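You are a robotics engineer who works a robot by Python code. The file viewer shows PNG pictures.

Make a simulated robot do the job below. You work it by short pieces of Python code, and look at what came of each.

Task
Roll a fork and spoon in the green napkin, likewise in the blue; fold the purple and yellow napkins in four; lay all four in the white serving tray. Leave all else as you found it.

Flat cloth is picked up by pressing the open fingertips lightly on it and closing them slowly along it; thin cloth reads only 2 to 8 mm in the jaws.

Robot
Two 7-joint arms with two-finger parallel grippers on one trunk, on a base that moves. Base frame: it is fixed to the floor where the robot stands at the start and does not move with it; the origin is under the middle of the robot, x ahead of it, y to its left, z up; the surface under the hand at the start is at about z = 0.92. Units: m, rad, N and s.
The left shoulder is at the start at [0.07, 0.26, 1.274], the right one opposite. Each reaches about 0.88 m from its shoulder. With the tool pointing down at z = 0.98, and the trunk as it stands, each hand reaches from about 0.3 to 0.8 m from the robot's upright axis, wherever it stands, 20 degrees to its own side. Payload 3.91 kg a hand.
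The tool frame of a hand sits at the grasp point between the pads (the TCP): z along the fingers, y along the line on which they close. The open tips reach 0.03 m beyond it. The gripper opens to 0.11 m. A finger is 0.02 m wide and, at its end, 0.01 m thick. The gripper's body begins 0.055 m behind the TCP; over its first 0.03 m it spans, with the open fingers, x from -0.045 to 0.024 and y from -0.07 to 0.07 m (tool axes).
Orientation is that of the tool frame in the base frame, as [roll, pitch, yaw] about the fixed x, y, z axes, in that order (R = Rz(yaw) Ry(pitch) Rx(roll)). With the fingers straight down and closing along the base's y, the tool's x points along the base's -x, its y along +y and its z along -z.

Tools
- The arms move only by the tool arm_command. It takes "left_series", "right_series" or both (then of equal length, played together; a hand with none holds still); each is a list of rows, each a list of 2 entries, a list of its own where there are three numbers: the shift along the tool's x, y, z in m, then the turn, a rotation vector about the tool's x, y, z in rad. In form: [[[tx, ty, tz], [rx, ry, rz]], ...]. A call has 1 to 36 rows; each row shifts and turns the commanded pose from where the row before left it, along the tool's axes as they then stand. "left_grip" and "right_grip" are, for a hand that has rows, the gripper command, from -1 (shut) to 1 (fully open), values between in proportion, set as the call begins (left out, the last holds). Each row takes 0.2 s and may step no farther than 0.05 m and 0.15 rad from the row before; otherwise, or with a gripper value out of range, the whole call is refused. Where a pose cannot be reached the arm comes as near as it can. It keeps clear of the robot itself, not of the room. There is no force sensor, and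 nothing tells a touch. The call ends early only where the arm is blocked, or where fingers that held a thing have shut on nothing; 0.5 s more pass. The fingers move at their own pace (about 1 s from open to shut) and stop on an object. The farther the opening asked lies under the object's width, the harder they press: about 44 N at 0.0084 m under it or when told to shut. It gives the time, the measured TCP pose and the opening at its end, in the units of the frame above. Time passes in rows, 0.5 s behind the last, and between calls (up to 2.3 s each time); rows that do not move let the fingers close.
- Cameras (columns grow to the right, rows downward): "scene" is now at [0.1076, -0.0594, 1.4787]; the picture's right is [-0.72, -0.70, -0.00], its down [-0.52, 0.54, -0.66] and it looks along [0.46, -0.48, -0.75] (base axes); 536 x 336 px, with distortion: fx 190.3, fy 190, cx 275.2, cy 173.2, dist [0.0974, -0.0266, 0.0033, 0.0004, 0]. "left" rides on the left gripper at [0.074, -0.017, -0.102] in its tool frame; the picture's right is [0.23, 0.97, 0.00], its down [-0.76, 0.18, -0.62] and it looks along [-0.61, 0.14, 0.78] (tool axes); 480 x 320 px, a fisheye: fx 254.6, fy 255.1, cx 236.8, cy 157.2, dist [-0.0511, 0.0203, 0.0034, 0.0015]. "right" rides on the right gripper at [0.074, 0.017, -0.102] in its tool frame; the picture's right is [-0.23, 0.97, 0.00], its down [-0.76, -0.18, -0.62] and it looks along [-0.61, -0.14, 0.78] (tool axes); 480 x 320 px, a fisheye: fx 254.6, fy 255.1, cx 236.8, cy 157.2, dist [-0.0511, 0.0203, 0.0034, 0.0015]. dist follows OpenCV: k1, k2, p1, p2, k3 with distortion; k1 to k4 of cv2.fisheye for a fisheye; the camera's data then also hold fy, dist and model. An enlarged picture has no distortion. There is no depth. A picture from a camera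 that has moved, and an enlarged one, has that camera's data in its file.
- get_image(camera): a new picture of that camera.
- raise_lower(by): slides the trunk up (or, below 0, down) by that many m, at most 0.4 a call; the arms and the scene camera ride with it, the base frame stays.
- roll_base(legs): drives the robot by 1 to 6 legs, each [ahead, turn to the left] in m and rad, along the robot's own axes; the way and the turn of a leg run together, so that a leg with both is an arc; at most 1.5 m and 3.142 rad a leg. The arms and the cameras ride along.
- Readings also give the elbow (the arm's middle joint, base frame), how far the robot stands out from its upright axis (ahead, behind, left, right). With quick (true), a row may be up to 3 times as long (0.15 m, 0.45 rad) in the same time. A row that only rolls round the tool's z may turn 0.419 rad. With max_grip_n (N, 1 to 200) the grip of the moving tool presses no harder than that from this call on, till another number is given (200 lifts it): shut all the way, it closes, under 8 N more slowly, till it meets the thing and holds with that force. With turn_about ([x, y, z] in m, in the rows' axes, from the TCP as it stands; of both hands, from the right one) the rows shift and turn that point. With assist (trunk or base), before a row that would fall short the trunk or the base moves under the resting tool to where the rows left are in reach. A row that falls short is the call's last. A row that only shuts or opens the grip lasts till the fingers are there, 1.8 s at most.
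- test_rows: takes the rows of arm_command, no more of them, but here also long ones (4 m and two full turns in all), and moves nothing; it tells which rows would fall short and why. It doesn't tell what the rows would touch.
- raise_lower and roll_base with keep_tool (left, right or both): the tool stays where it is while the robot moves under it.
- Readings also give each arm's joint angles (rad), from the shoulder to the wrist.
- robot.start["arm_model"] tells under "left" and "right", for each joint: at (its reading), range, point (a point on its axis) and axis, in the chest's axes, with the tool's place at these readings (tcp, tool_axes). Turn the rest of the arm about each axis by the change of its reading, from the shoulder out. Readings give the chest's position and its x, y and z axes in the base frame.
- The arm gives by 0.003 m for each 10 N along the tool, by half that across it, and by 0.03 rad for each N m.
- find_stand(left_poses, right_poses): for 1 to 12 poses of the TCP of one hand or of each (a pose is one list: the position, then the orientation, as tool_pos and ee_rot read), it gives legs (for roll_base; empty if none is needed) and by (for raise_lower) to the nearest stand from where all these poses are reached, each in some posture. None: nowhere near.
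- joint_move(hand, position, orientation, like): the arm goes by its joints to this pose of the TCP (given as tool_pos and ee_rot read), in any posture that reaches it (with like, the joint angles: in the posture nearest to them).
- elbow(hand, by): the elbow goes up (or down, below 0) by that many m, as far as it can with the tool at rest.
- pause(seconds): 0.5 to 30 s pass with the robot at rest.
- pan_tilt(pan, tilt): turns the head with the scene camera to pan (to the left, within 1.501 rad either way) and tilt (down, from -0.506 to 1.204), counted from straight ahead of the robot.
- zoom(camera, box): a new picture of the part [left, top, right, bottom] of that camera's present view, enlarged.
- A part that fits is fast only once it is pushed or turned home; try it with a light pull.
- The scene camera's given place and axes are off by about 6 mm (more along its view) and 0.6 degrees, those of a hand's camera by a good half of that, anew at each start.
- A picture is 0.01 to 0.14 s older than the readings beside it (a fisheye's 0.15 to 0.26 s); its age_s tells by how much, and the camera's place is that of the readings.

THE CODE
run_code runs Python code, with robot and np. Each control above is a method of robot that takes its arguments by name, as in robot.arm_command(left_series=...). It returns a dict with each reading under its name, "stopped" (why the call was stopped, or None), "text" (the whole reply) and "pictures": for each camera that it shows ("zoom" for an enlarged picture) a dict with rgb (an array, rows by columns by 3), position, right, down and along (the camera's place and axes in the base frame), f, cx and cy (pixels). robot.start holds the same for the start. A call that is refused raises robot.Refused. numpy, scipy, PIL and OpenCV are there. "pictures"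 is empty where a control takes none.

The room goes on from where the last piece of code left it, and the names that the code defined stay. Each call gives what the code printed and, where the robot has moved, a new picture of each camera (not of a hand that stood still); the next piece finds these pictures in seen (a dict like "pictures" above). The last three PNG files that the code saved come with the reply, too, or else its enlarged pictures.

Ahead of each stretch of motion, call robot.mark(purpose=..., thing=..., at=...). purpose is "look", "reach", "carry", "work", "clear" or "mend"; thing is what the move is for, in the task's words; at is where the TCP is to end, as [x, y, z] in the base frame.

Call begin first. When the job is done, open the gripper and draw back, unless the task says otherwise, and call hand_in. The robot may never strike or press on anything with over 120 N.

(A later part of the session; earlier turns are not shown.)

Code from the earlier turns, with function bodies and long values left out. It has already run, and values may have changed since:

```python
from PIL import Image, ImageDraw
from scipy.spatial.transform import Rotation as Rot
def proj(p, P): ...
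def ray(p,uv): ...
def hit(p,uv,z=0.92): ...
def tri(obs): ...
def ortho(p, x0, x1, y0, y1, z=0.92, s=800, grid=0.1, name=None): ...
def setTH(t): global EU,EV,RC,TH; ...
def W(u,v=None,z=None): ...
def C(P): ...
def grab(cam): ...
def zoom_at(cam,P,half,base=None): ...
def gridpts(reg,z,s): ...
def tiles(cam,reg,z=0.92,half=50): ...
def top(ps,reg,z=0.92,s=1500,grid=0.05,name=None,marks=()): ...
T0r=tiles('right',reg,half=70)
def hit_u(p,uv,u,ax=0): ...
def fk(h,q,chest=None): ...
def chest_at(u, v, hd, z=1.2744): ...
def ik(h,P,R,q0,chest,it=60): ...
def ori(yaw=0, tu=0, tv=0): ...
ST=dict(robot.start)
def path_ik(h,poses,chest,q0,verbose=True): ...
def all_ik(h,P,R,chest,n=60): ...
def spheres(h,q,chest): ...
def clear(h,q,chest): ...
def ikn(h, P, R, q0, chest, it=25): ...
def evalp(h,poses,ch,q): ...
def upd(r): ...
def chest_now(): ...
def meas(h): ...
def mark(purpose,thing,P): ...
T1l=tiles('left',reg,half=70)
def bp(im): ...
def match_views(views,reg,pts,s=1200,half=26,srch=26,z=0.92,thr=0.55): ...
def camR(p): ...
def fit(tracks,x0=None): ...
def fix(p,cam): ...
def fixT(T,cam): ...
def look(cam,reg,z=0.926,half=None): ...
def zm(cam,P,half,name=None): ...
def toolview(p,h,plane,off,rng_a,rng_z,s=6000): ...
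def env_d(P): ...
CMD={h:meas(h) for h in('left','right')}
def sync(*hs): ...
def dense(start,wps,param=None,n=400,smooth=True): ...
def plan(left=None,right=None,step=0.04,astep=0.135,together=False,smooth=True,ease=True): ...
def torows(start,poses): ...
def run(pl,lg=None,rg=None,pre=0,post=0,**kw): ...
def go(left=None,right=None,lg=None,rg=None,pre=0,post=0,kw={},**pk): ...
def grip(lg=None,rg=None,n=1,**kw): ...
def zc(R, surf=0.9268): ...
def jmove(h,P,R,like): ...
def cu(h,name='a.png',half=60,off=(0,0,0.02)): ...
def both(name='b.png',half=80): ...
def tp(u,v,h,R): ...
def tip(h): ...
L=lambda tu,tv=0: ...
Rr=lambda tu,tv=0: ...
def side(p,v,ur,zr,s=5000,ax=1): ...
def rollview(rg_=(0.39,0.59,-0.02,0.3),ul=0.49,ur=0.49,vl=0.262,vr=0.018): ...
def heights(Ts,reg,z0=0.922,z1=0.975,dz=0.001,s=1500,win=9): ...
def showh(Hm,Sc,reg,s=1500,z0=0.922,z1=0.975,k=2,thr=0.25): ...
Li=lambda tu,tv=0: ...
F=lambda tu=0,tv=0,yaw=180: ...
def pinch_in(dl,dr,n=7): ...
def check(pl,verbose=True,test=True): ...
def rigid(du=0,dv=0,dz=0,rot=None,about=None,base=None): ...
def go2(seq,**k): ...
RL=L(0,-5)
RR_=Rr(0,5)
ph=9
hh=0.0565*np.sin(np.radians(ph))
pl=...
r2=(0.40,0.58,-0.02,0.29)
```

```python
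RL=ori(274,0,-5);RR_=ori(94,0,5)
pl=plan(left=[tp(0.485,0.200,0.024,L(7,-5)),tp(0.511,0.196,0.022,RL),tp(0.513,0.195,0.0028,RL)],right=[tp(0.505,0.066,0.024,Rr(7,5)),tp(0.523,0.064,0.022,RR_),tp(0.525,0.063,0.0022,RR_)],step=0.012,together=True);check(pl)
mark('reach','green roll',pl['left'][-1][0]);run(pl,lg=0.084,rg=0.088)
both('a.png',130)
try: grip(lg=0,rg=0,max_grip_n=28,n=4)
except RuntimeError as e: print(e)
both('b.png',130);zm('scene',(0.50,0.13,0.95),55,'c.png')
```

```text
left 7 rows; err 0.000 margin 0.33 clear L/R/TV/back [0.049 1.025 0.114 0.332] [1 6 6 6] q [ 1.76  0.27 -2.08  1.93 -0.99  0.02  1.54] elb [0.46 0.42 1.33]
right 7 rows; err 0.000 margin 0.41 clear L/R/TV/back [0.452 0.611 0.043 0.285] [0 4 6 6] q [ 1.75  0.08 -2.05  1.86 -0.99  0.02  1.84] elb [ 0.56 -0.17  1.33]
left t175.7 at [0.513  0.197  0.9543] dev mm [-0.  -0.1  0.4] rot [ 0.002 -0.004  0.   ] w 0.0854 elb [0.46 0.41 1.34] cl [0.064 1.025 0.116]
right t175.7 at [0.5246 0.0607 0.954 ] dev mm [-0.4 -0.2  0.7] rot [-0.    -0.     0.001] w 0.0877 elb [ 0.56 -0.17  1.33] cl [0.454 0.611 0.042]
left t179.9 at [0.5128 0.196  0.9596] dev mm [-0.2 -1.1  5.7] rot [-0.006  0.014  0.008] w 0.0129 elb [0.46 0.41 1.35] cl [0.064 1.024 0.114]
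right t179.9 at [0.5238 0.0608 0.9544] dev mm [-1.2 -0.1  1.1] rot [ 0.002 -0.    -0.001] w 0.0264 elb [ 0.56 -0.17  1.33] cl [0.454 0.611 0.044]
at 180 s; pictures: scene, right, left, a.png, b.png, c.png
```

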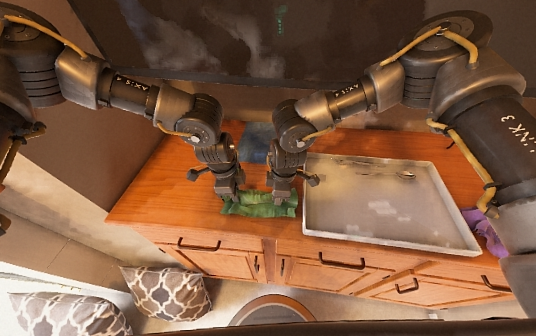

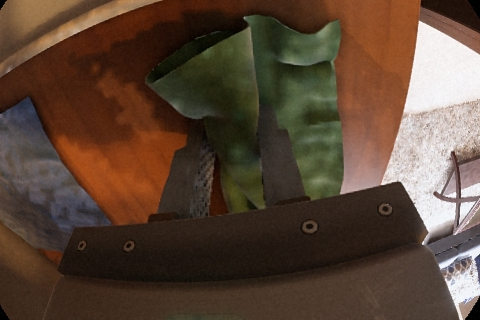

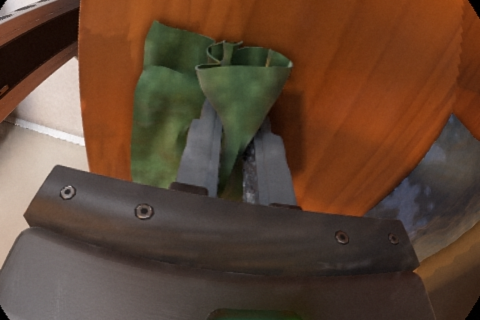

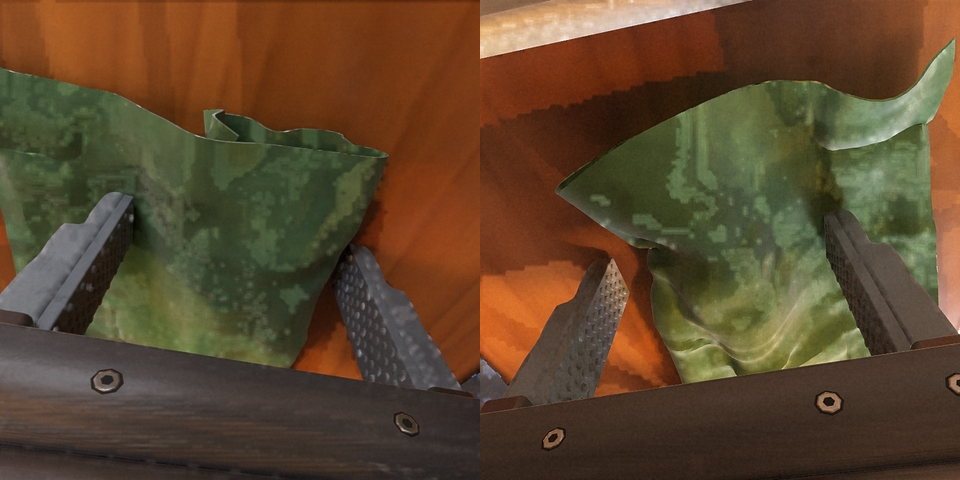

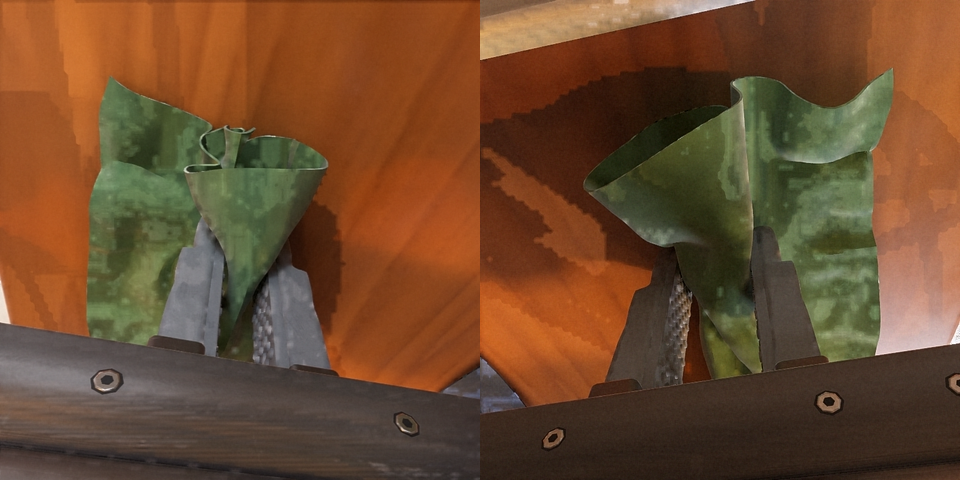

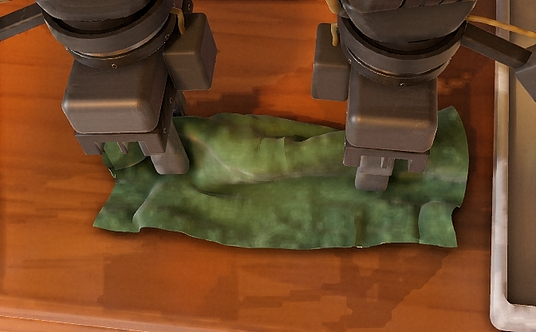

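```python
B0=dict(CMD)
pl=go2([rigid(0.004,0,0.028)],step=0.01)
mark('work','green roll',rigid(0.045,0,0.07)['left'][0]);run(pl)
both('a.png',130);zm('scene',(0.50,0.13,0.96),55,'c.png')
```

```text
left 4 rows; err 0.000 margin 0.44 clear L/R/TV/back [0.057 1.025 0.112 0.328] [3 3 3 3] q [ 1.83  0.27 -2.07  1.94 -0.99  0.09  1.55] elb [0.45 0.42 1.35]
right 4 rows; err 0.000 margin 0.45 clear L/R/TV/back [0.454 0.609 0.044 0.286] [2 3 0 0] q [ 1.8   0.09 -2.02  1.87 -1.02  0.07  1.85] elb [ 0.55 -0.17  1.35]
left t182.2 at [0.517  0.1973 0.9816] dev mm [-0.   0.2 -0.3] rot [-0.004 -0.001 -0.002] w 0.0056 elb [0.45 0.41 1.37] cl [0.062 1.025 0.112]
right t182.2 at [0.5294 0.0608 0.9818] dev mm [ 0.4 -0.1  0.5] rot [-0.    -0.    -0.002] w 0.0262 elb [ 0.55 -0.17  1.35] cl [0.454 0.609 0.046]
at 182 s; pictures: scene, right, left, a.png, c.png
```

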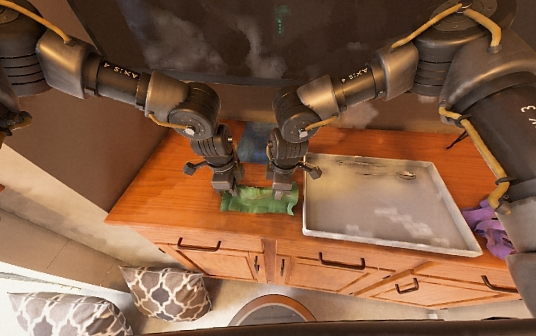

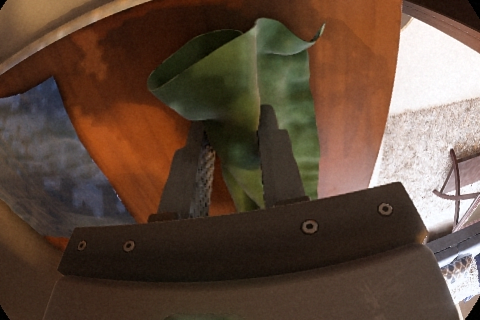

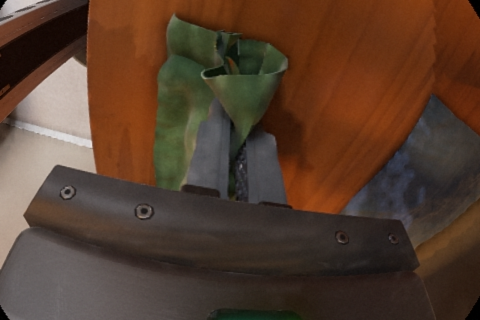

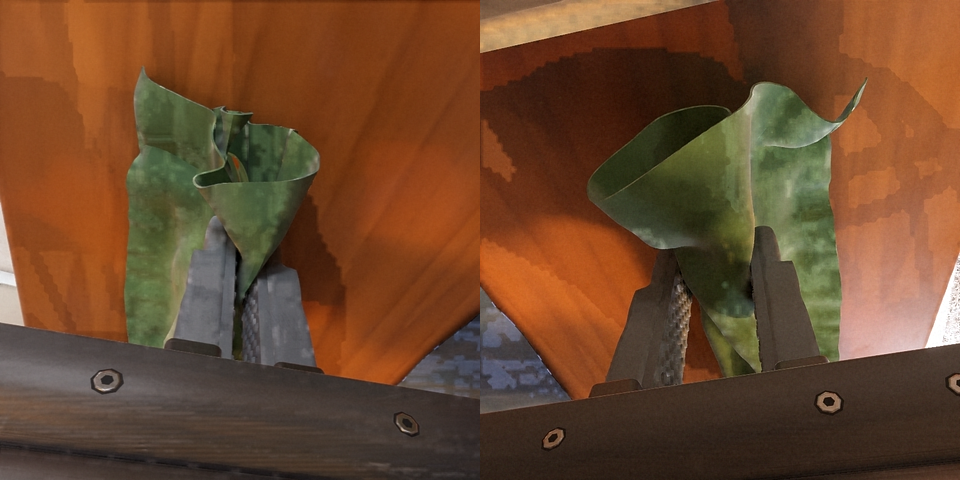

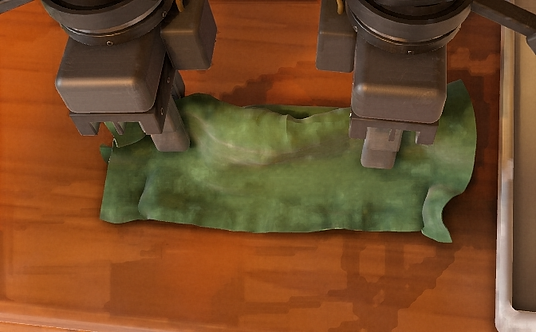

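```python
pl=go2([rigid(0.02,0,0.066,base=B0)],step=0.01);run(pl)
both('a.png',130);zm('scene',(0.52,0.13,0.98),55,'c.png')
```

```text
left 6 rows; err 0.000 margin 0.45 clear L/R/TV/back [0.059 1.025 0.089 0.312] [4 3 5 5] q [ 1.91  0.27 -2.06  1.92 -1.01  0.19  1.54] elb [0.45 0.42 1.38]
right 6 rows; err 0.000 margin 0.45 clear L/R/TV/back [0.454 0.606 0.046 0.288] [0 5 0 0] q [ 1.89  0.11 -2.01  1.86 -1.01  0.17  1.83] elb [ 0.55 -0.18  1.38]
left t183.8 at [0.5331 0.1971 1.0198] dev mm [ 0.1 -0.  -0.1] rot [-0.004 -0.001 -0.002] w 0.0056 elb [0.44 0.41 1.39] cl [0.062 1.025 0.089]
right t183.8 at [0.5454 0.0611 1.0198] dev mm [0.4 0.2 0.5] rot [-0.    -0.    -0.002] w 0.0262 elb [ 0.55 -0.18  1.38] cl [0.453 0.606 0.051]
at 184 s; pictures: scene, right, left, a.png, c.png
```

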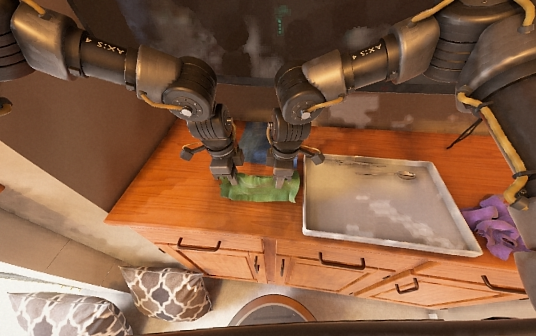

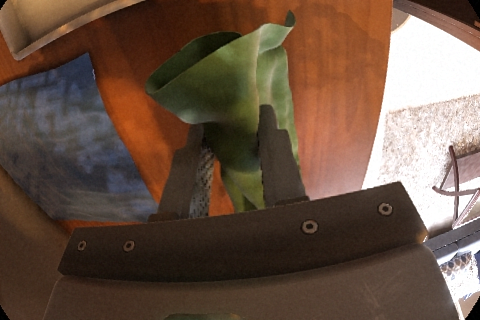

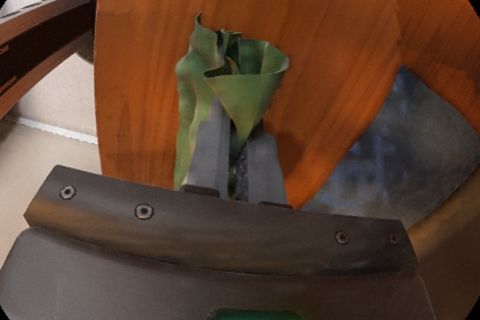

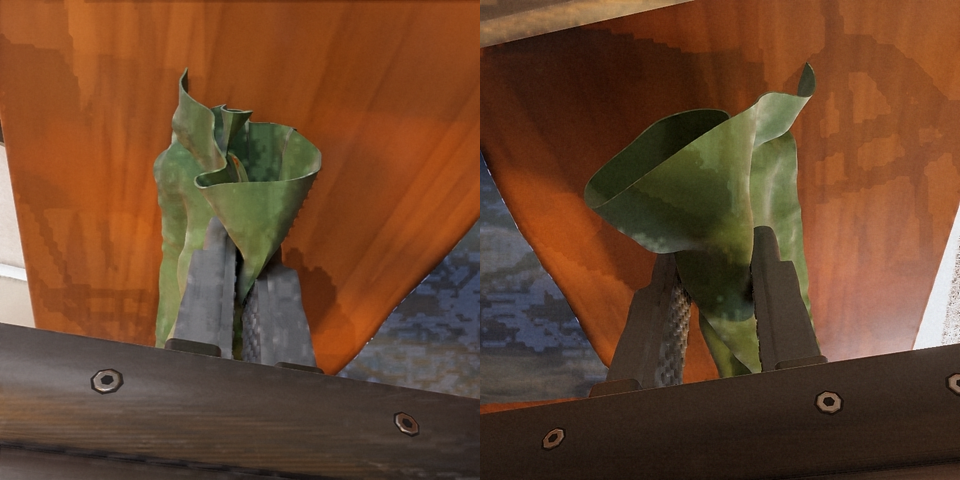

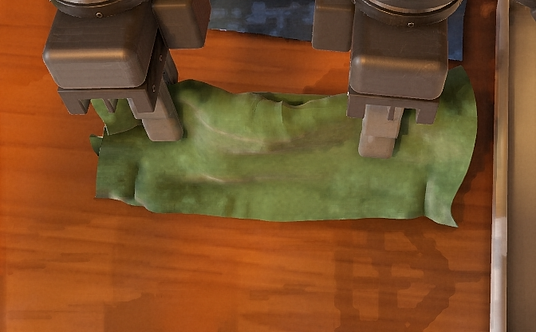

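```python
pa=cu('left',None,130);pb=cu('right',None,130);pc=zm('scene',(0.52,0.13,0.98),55)
for o in ([(pb,(329,63)),(pc,(458,226))],[(pa,(185,68)),(pc,(95,197))],[(pa,(155,160)),(pc,(150,212))],[(pb,(105,190)),(pc,(464,68))],[(pa,(250,112)),(pc,(90,137))]):
    X,e=tri(o);print(np.round(C(X),4),e)
print(tip('left'),tip('right'))
```

```text
[0.5015 0.0056 0.9578] [array([ 0.2, -0.6]), array([-0.3, -0.1])]
[0.4966 0.2404 0.9549] [array([0.8, 1.8]), array([-0.9,  0.5])]
[0.4898 0.2016 0.9557] [array([0.1, 0.2]), array([-0.1,  0.1])]
[0.5732 0.0115 1.0276] [array([ 0.3, -0.4]), array([-0.1, -0.2])]
[0.5221 0.2428 0.9874] [array([-1. , -1.9]), array([ 0.8, -0.7])]
[0.53311706 0.19487404 0.99589968] [0.54539535 0.0632144  0.99589129]
at 184 s; pictures: 907_zoom.png, 909_zoom.png, 911_zoom.png
```

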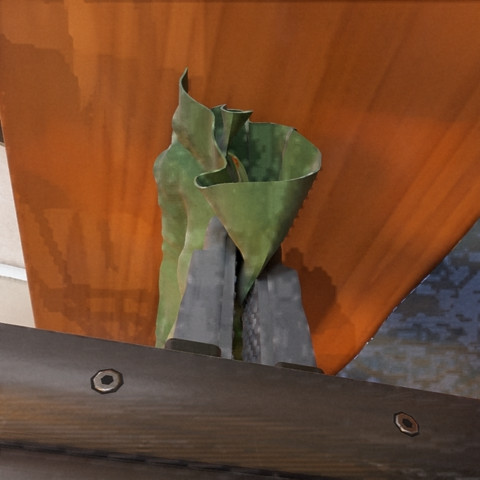

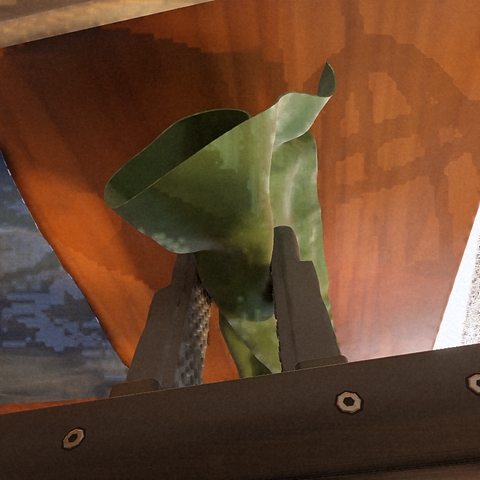

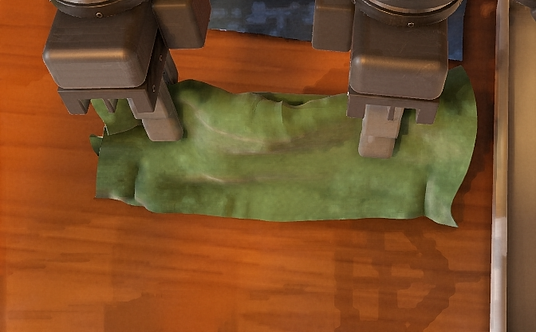

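```python
def TL(u,h,tu,v=0.195): R=Rot.from_rotvec([0,-np.radians(tu),0]).as_matrix()@RL;return tp(u,v,h,R)
def TR_(u,h,tu,v=0.063): R=Rot.from_rotvec([0,-np.radians(tu),0]).as_matrix()@RR_;return tp(u,v,h,R)
pl=plan(left=[TL(0.575,0.07,25),TL(0.605,0.066,42)],right=[TR_(0.585,0.07,25),TR_(0.613,0.066,42)],step=0.018,astep=0.1,together=True);check(pl)
mark('work','green roll',TL(0.525,0.028,42)[0]);run(pl)
pl=plan(left=[TL(0.585,0.051,42),TL(0.525,0.030,40)],right=[TR_(0.593,0.051,42),TR_(0.531,0.028,40)],step=0.01,astep=0.1,together=True);check(pl)
both('b.png',130)
run(pl)
both('a.png',130);zm('scene',(0.52,0.13,0.95),55,'c.png')
```

```text
left 9 rows; err 0.000 margin 0.38 clear L/R/TV/back [0.053 1.025 0.095 0.313] [4 0 0 0] q [ 1.8   0.27 -2.1   2.14 -1.   -0.79  1.65] elb [0.46 0.42 1.34]
right 9 rows; err 0.000 margin 0.24 clear L/R/TV/back [0.434 0.607 0.052 0.294] [8 0 0 0] q [ 1.91 -0.15 -2.22  2.03 -1.23 -0.59  2.25] elb [ 0.52 -0.09  1.38]
left t186.1 at [0.5884 0.1969 1.0114] dev mm [-0.6 -0.2  0.4] rot [0.002 0.001 0.001] w 0.0056 elb [0.46 0.41 1.36] cl [0.07  1.024 0.131]
right t186.1 at [0.5972 0.061  1.0116] dev mm [0.2 0.  0.6] rot [ 0.001 -0.004  0.   ] w 0.0259 elb [ 0.53 -0.09  1.38] cl [0.433 0.628 0.075]
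left 11 rows; err 0.000 margin 0.17 clear L/R/TV/back [0.064 1.003 0.126 0.319] [ 1 10 10  0] q [ 1.79  0.08 -2.26  2.35 -1.17 -0.95  2.13] elb [0.47 0.36 1.34]
right 11 rows; err 0.000 margin 0.03 clear L/R/TV/back [0.426 0.628 0.076 0.312] [7 9 0 0] q [ 1.87 -0.38 -2.27  2.17 -1.35 -0.6   2.67] elb [ 0.49 -0.01  1.36]
left t188.9 at [0.5092 0.1976 0.9752] dev mm [-0.4  0.5 -0.3] rot [ 0.002 -0.001 -0.001] w 0.0055 elb [0.47 0.36 1.34] cl [0.121 1.003 0.126]
right t188.9 at [0.516  0.061  0.9741] dev mm [0.3 0.1 0.6] rot [ 0.002 -0.006 -0.   ] w 0.0027 elb [ 0.49 -0.02  1.35] cl [0.426 0.628 0.104]
at 189 s; pictures: scene, right, left, b.png, a.png, c.png
```

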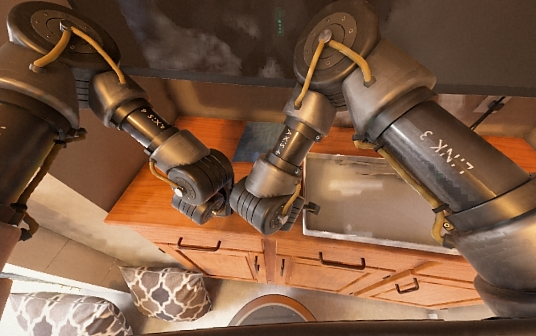

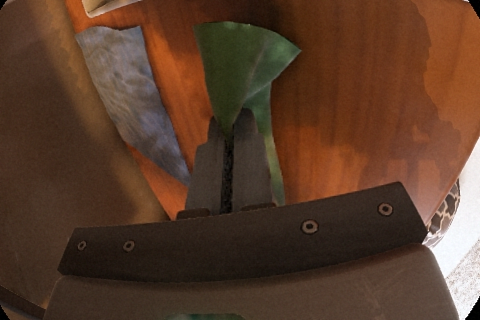

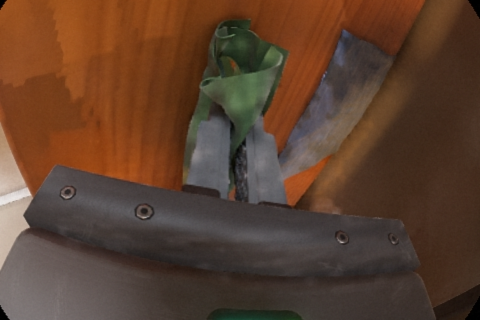

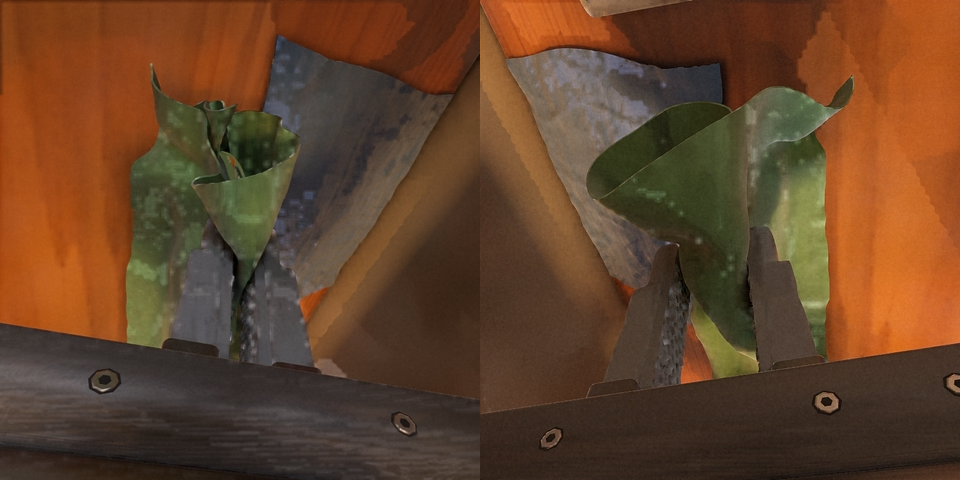

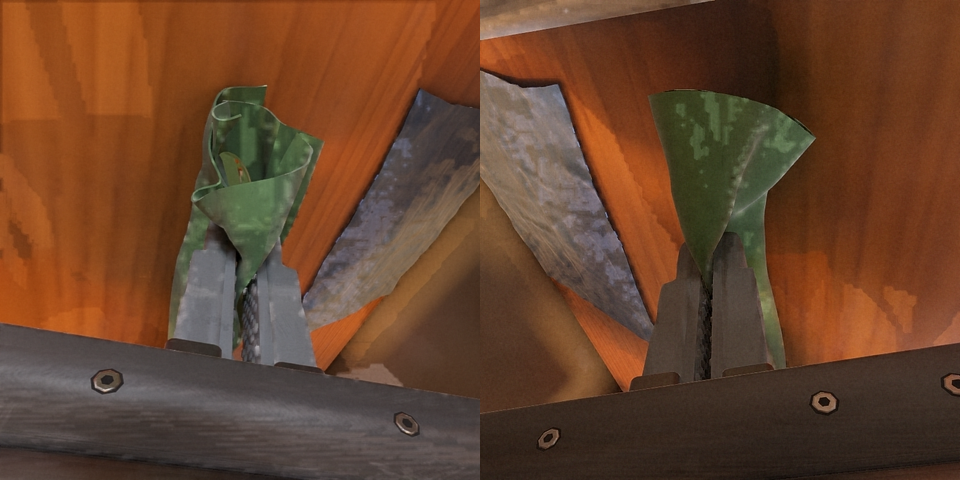

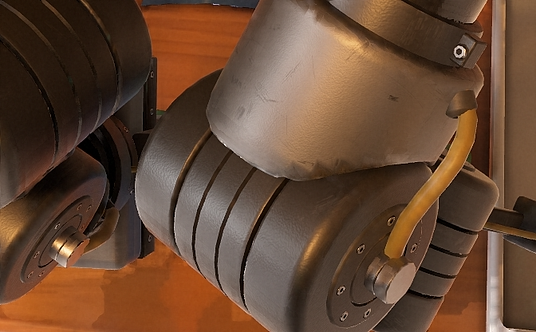

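```python
pl=plan(left=[TL(0.536,0.033,15),TL(0.546,0.030,-8)],right=[TR_(0.541,0.032,15),TR_(0.550,0.029,-8)],step=0.01,astep=0.1,together=True);check(pl)
mark('work','green roll',pl['left'][-1][0]);run(pl)
both('b.png',130)
pl=plan(left=[TL(0.546,0.045,-6),TL(0.535,0.085,0,0.235)],right=[TR_(0.550,0.045,-6),TR_(0.53,0.085,0,0.02)],step=0.018,together=True);check(pl)
mark('clear','green roll',pl['left'][-1][0]);run(pl,lg=0.035,rg=0.035,pre=3)
r2=(0.45,0.61,-0.02,0.29)
Image.fromarray(np.vstack([top(look(c,r2,half=30 if c=='scene' else 60),r2,z=0.935,s=2800,grid=0.02) for c in('scene','left','right')])).save('c.png')
Image.fromarray(np.hstack([zm('left',(0.535,0.235,0.94),50)['rgb'],zm('right',(0.54,0.02,0.94),50)['rgb']])).save('a.png')
```

```text
left 10 rows; err 0.000 margin 0.18 clear L/R/TV/back [0.051 1.011 0.058 0.286] [4 0 9 9] q [ 1.8   0.21 -2.08  1.69 -1.04  0.33  1.4 ] elb [0.46 0.4  1.34]
right 10 rows; err 0.000 margin 0.09 clear L/R/TV/back [0.428 0.606 0.043 0.284] [0 9 9 9] q [ 1.79  0.11 -2.04  1.7  -0.99  0.28  1.7 ] elb [ 0.56 -0.18  1.34]
left t191.4 at [0.5491 0.1974 0.9815] dev mm [-0.3  0.3  0.6] rot [-0.005 -0.007  0.001] w 0.0056 elb [0.46 0.4  1.35] cl [0.074 1.025 0.059]
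right t191.4 at [0.5536 0.0609 0.9802] dev mm [ 0.3 -0.   0.3] rot [ 0.003 -0.003  0.005] w 0.0027 elb [ 0.56 -0.18  1.34] cl [0.454 0.605 0.042]
left 6 rows; err 0.000 margin 0.43 clear L/R/TV/back [0.025 1.025 0.058 0.288] [5 0 0 0] q [ 1.95  0.36 -2.07  1.93 -1.03  0.22  1.46] elb [0.43 0.45 1.39]
right 6 rows; err 0.000 margin 0.44 clear L/R/TV/back [0.454 0.569 0.044 0.285] [0 5 0 0] q [ 1.94  0.21 -2.01  2.02 -1.02  0.15  1.87] elb [ 0.54 -0.22  1.4 ]
left t194.2 at [0.5345 0.2378 1.0358] dev mm [-0.5  0.7 -0.3] rot [ 0.    -0.001 -0.   ] w 0.0347 elb [0.43 0.45 1.39] cl [0.022 1.065 0.088]
right t194.2 at [0.5297 0.0178 1.0367] dev mm [-0.3 -0.1  0.6] rot [ 0.005 -0.002  0.003] w 0.0347 elb [ 0.55 -0.23  1.39] cl [0.497 0.565 0.052]
at 194 s; pictures: scene, right, left, b.png, c.png, a.png
```

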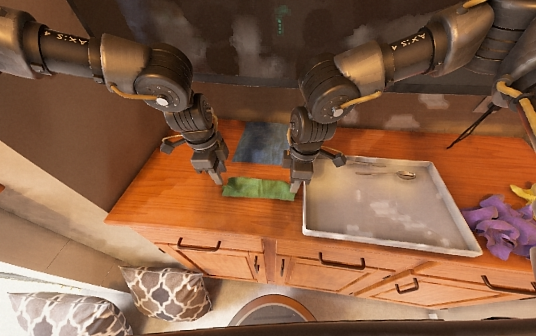

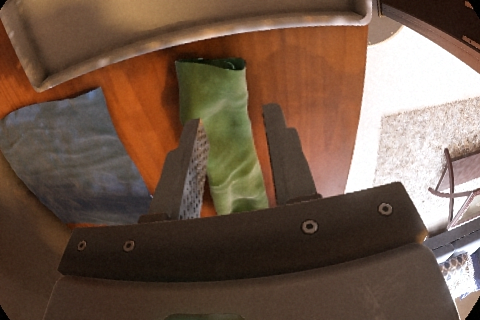

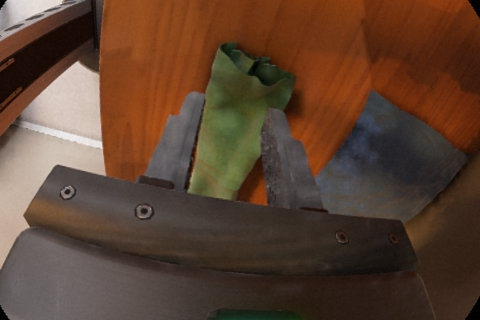

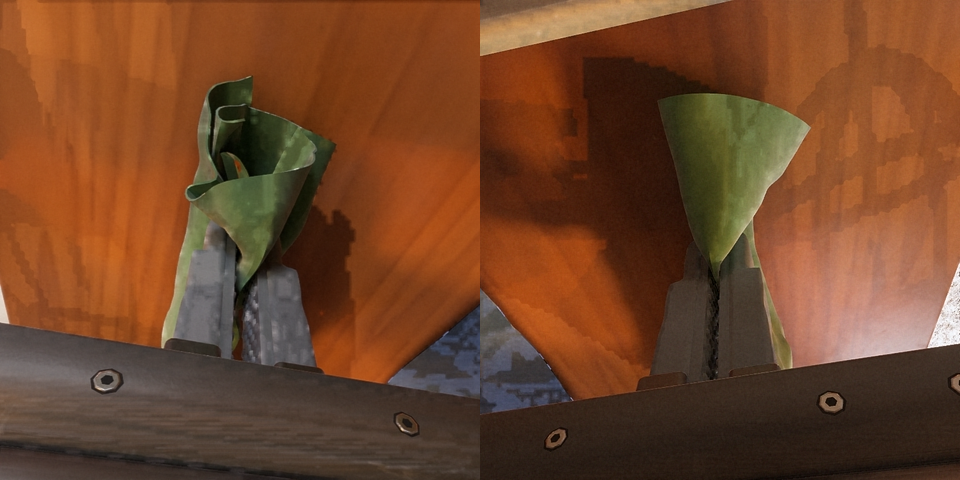

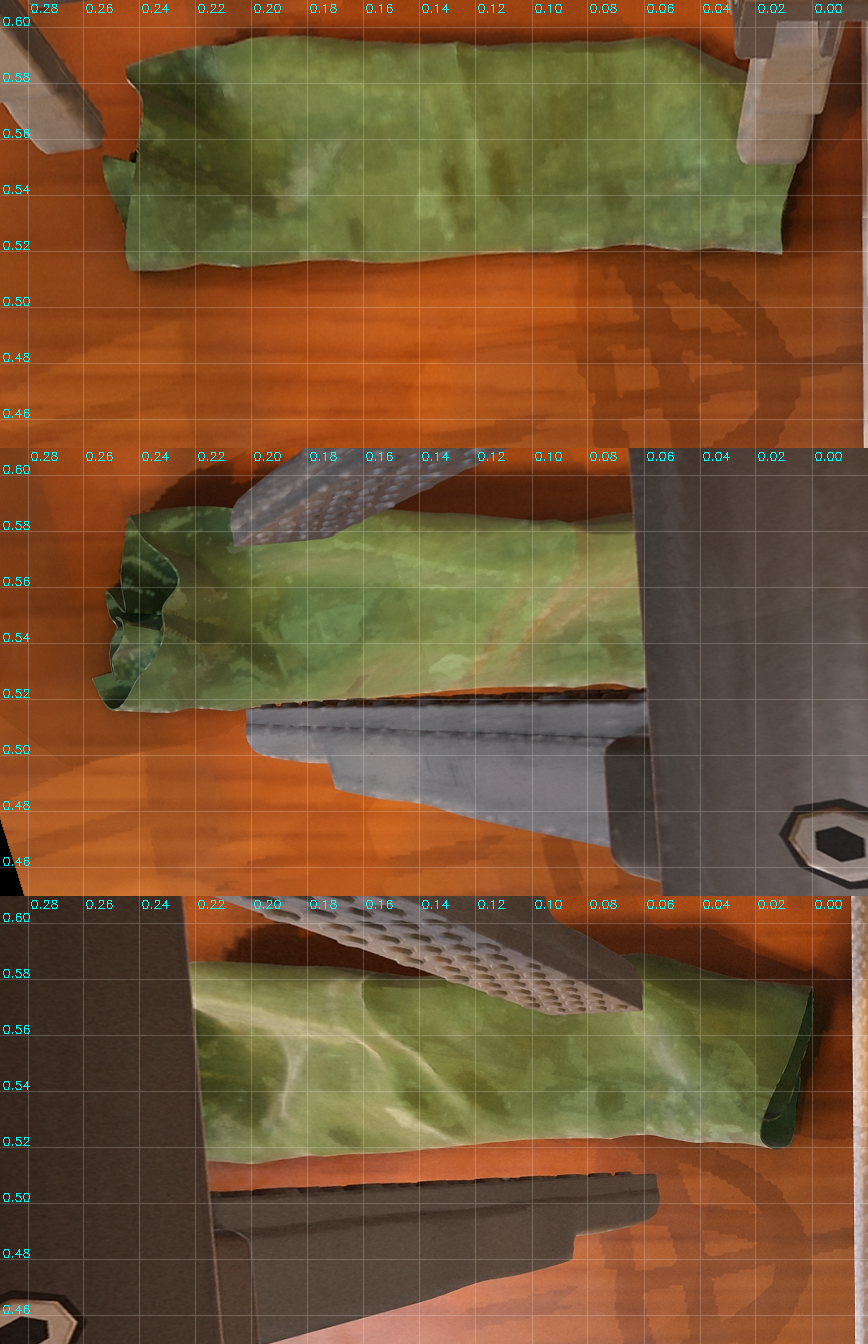

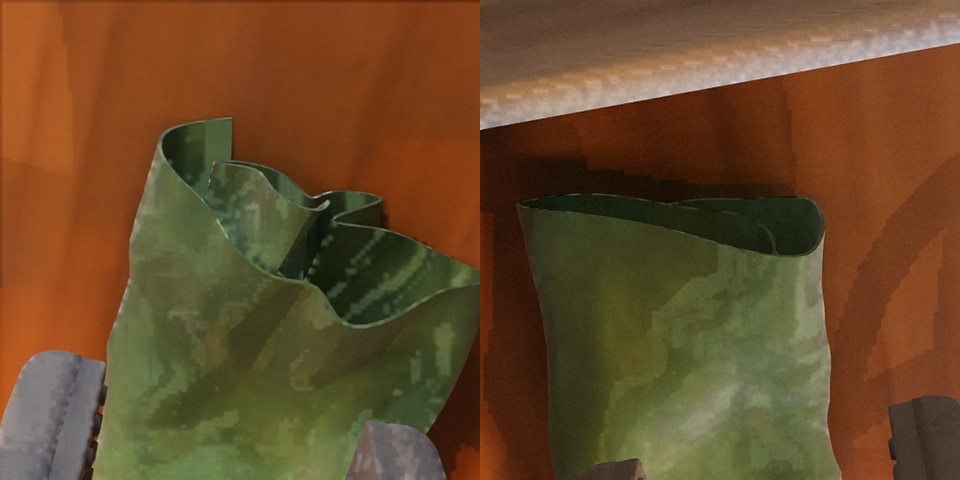

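```python
ch=chest_now()
evalp('left',[tp(0.55,0.018,0.003,L(0,3)),tp(0.52,0.30,0.003,L(0,20))],ch,ST['left_joint angles'])
for tu,tv in((0,45),(8,40),(12,35),(18,20)):
    print(tu,tv);evalp('right',[tp(0.712,-0.235,0.005,ori(270,tu,tv)),tp(0.66,-0.2,0.05,ori(270,tu,tv)),tp(0.49,0.12,0.003,ori(270,tu,tv))],ch,[1.6,0.9,-1.9,1.6,-0.7,0.2,-2.2])
rb=(0.62,0.77,-0.43,-0.10)
Tb=look('scene',rb,half=30)
Image.fromarray(np.vstack([top(Tb,rb,z=0.932,s=3000,grid=0.02),top(fixT(T1l,'left'),rb,z=0.932,s=3000,grid=0.02),top(fixT(T0r,'right'),rb,z=0.932,s=3000,grid=0.02)])).save('a.png')
```

```text
l [0.55       0.01674394 0.95416711] e0.000 m0.09 q [ 1.74 -0.31 -2.05  1.39 -1.13  0.25  1.55] elb [0.47 0.21 1.32] cl [0.26  0.818 0.092]
l [0.52       0.29179152 0.95275262] e0.000 m0.26 q [ 1.84  0.13 -2.28  1.88 -1.21  0.04  1.5 ] elb [0.47 0.37 1.35] cl [0.104 1.015 0.109]
0 45
r [ 0.712      -0.25197056  0.94917056] e0.000 m0.58 q [ 1.5   0.93 -1.95  1.26 -0.65  0.74 -2.42] elb [ 0.47 -0.47  1.25] cl [0.754 0.322 0.011]
r [ 0.66       -0.21697056  0.99417056] e0.000 m0.72 q [ 1.53  1.06 -1.82  1.62 -0.72  0.54 -2.28] elb [ 0.44 -0.5   1.26] cl [0.754 0.287 0.001]
r [0.49       0.10302944 0.94717056] e0.000 m0.45 q [ 1.27  0.48 -1.71  2.06 -0.6  -0.37 -1.73] elb [ 0.54 -0.32  1.17] cl [0.444 0.474 0.071]
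8 40
r [ 0.70892498 -0.25037512  0.95037003] e0.000 m0.59 q [ 1.48  1.01 -1.87  1.44 -0.64  0.48 -2.41] elb [ 0.45 -0.49  1.25] cl [0.754 0.301 0.01 ]
r [ 0.65692498 -0.21537512  0.99537003] e0.000 m0.74 q [ 1.52  1.11 -1.77  1.76 -0.72  0.31 -2.27] elb [ 0.43 -0.51  1.26] cl [0.752 0.275 0.022]
r [0.48692498 0.10462488 0.94837003] e0.000 m0.39 q [ 1.32  0.4  -1.75  2.13 -0.71 -0.59 -1.61] elb [ 0.55 -0.29  1.18] cl [0.432 0.502 0.058]
12 35
r [ 0.7073156  -0.24866283  0.95136725] e0.000 m0.60 q [ 1.49  1.03 -1.85  1.54 -0.66  0.31 -2.4 ] elb [ 0.45 -0.49  1.25] cl [0.754 0.295 0.009]
r [ 0.6553156  -0.21366283  0.99636725] e0.000 m0.67 q [ 1.53  1.12 -1.76  1.84 -0.76  0.16 -2.24] elb [ 0.43 -0.52  1.26] cl [0.739 0.274 0.032]
r [0.4853156  0.10633717 0.94936725] e0.000 m0.37 q [ 1.41  0.31 -1.81  2.15 -0.81 -0.67 -1.44] elb [ 0.56 -0.25  1.21] cl [0.419 0.538 0.042]
18 20
r [ 0.70473428 -0.24307302  0.95360177] e0.000 m0.67 q [ 1.55  1.   -1.86  1.7  -0.8  -0.05 -2.31] elb [ 0.46 -0.48  1.26] cl [0.736 0.305 0.004]
r [ 0.65273428 -0.20807302  0.99860177] e0.000 m0.54 q [ 1.65  1.03 -1.83  1.98 -0.92 -0.15 -2.09] elb [ 0.45 -0.49  1.28] cl [0.701 0.297 0.04 ]
r [0.48273428 0.11192698 0.95160177] e0.000 m0.38 q [ 1.67 -0.02 -2.01  2.11 -1.04 -0.6  -0.95] elb [ 0.55 -0.13  1.3 ] cl [0.381 0.625 0.047]
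at 194 s; pictures: a.png
```

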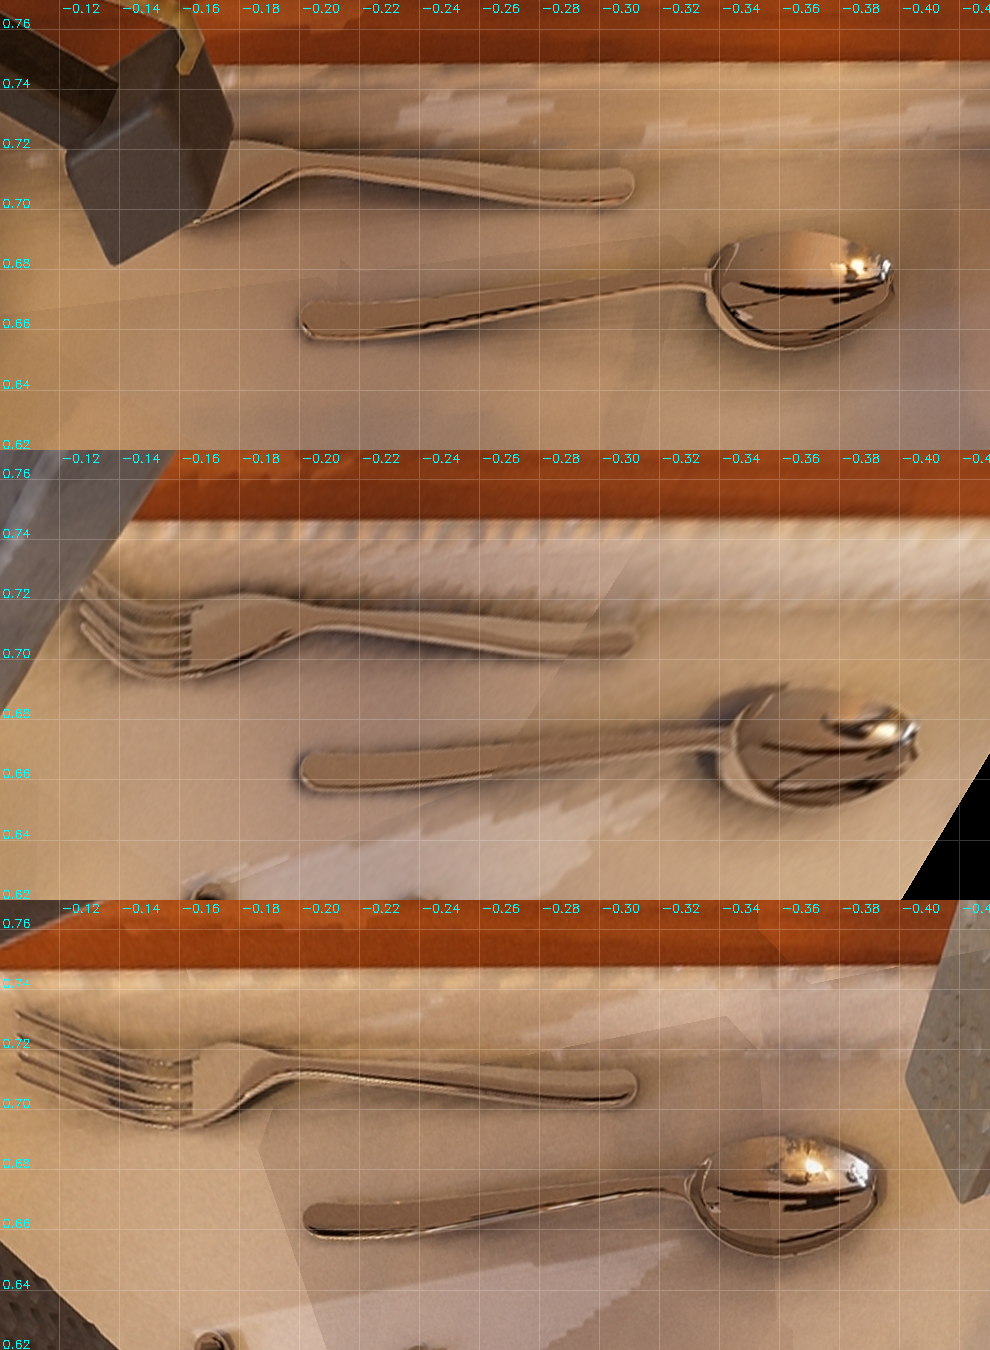

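```python
reg=(0.38,0.95,-0.88,0.57)
ps=look('scene',reg)
top(ps,reg,z=0.926,s=1000,name='a.png')
b=grab('scene');Image.fromarray(b['rgb']).resize((1072,672),Image.LANCZOS).save('b.png')
both('c.png',100)
```

```text
at 194 s; pictures: a.png, b.png, c.png
```

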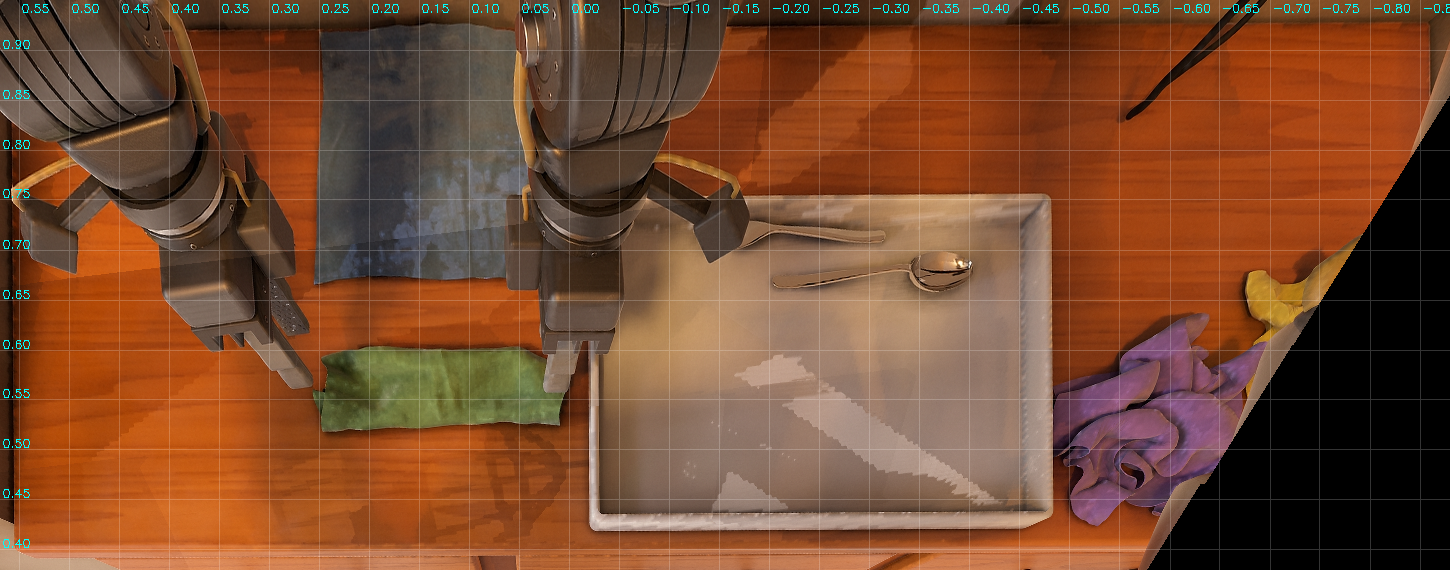

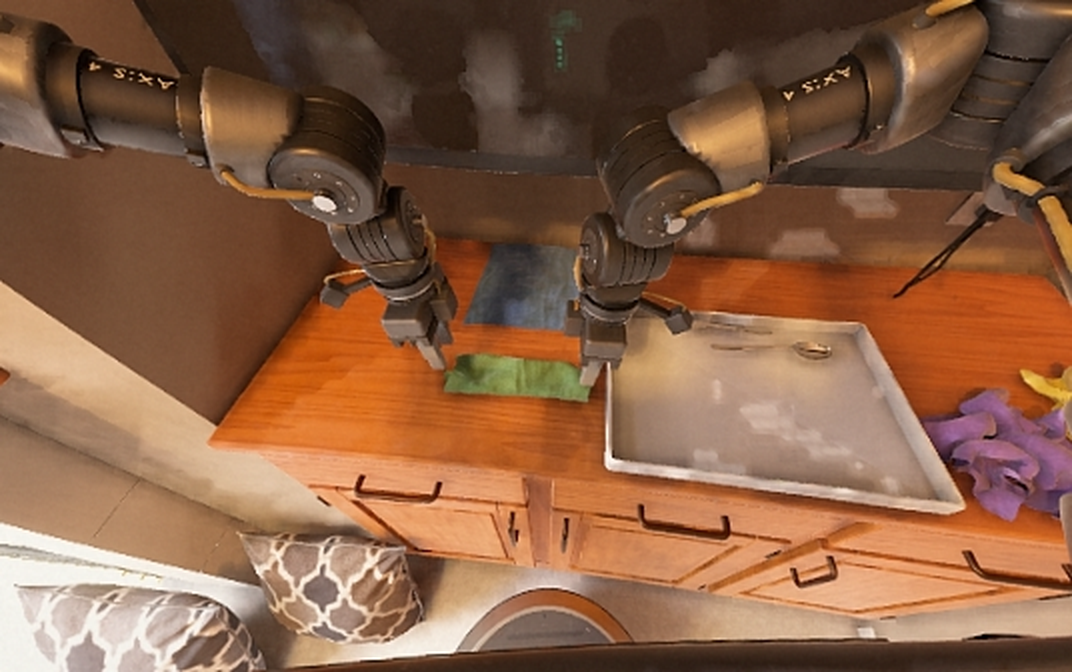

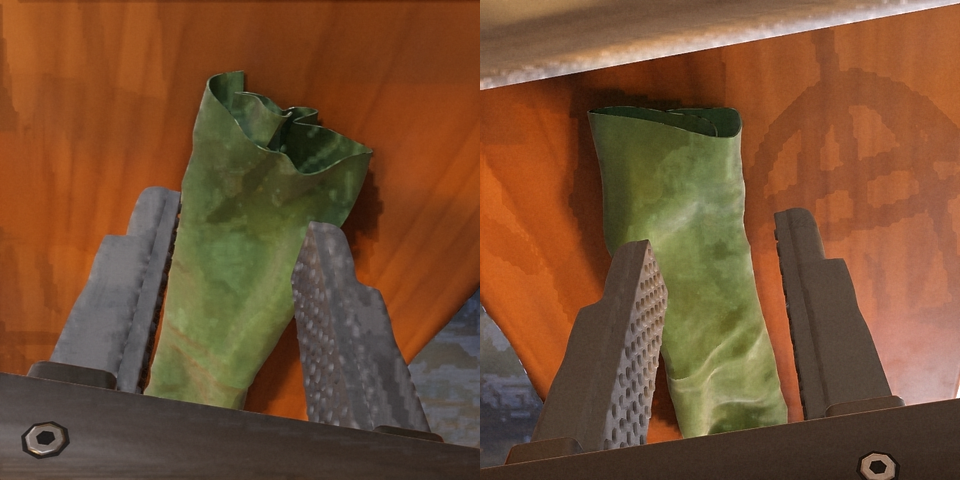

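```python
sync()
Rl=L(0,3)
lw=[(np.array([0.548,0.10,1.03]),Rl),tp(0.555,0.021,0.045,Rl),tp(0.555,0.021,0.002,Rl)]
rw=[(np.array([0.53,-0.12,1.06]),ori(160,0,0)),(np.array([0.56,-0.22,1.06]),ori(225,3,15)),(np.array([0.62,-0.265,1.03]),ori(270,5,40))]
pl=plan(left=lw,right=rw,astep=0.145)
check(pl,test=False)
for i in range(0,len(pl['left']),3): print(i,np.round(pl['left'][i][0],3),np.round(pl['right'][i][0],3))
print(ST['right_joint angles'],ST['left_joint angles'])
```

```text
left 24 rows; err 0.000 margin 0.09 clear L/R/TV/back [0.03  0.821 0.069 0.291] [ 0 23 17 19] q [ 1.75 -0.31 -2.08  1.38 -1.1   0.27  1.55] elb [0.47 0.21 1.32]
right 24 rows; err 0.000 margin 0.21 clear L/R/TV/back [0.503 0.246 0.029 0.232] [ 0 22 23 23] q [ 1.76  1.25 -1.96  1.84 -0.78  0.43 -2.27] elb [ 0.39 -0.55  1.29]
0 [0.535 0.232 1.036] [0.53  0.009 1.039]
3 [0.539 0.196 1.035] [ 0.53  -0.043  1.051]
6 [0.542 0.161 1.034] [ 0.53  -0.092  1.059]
9 [0.546 0.126 1.032] [ 0.531 -0.136  1.06 ]
12 [0.549 0.09  1.029] [ 0.54  -0.175  1.06 ]
15 [0.552 0.056 1.021] [ 0.554 -0.209  1.06 ]
18 [0.555 0.024 1.005] [ 0.573 -0.236  1.056]
21 [0.555 0.02  0.971] [ 0.603 -0.257  1.04 ]
[1.916, 0.23, -1.962, 2.025, -1.063, 0.136, 1.861] [1.939, 0.37, -2.054, 1.939, -1.042, 0.215, 1.463]
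at 194 s; pictures: scene
```

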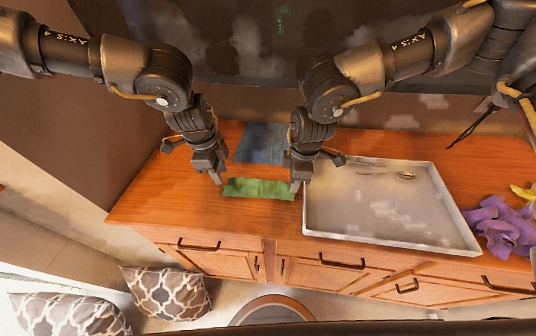

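```python
mark('reach','green napkin roll',pl['left'][-1][0])
run(pl,lg=0.02,rg=0.02)
cu('left','a.png',90)
p=zm('scene',(0.555,0.10,0.93),50,'b.png')
```

```text
left t199.5 at [0.5551 0.0191 0.955 ] dev mm [ 0.1 -0.6  1.8] rot [-0.     0.006  0.   ] w 0.0204 elb [0.47 0.21 1.32] cl [0.261 0.82  0.086]
right t199.5 at [ 0.6196 -0.2655  1.0311] dev mm [-0.4 -0.5  1.1] rot [-0.004  0.002  0.003] w 0.0197 elb [ 0.39 -0.54  1.31] cl [0.755 0.249 0.028]
at 200 s; pictures: scene, right, left, a.png, b.png
```

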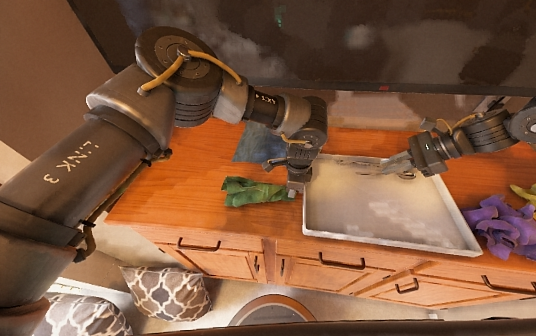

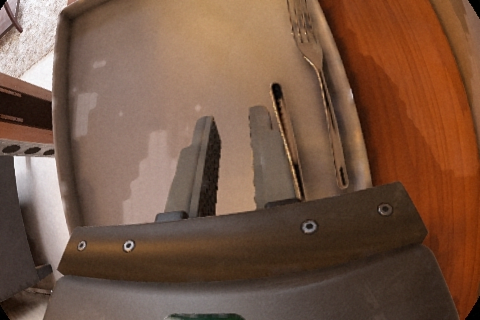

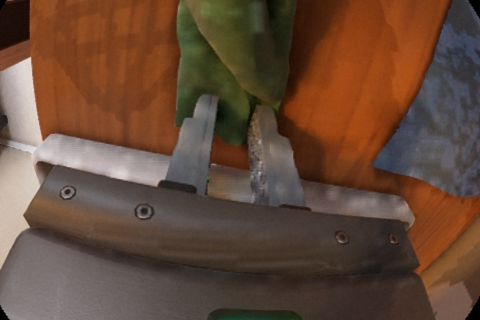

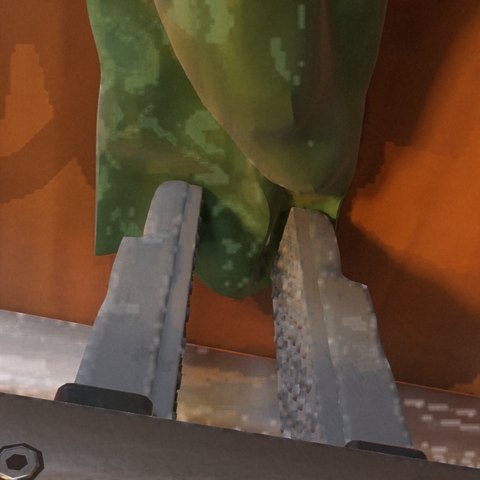

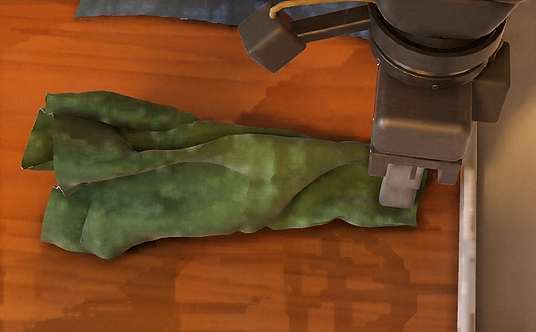

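```python
reg=(0.46,0.66,-0.03,0.30)
ps=look('scene',reg,half=35)
top(ps,reg,z=0.935,s=3000,grid=0.02,name='a.png')
zm('scene',(0.56,0.22,0.935),28,'b.png')
P,R=meas('left')
zm('left',(0.555,0.07,0.93),80,'c.png')
```

```text
at 200 s; pictures: a.png, b.png, c.png
```

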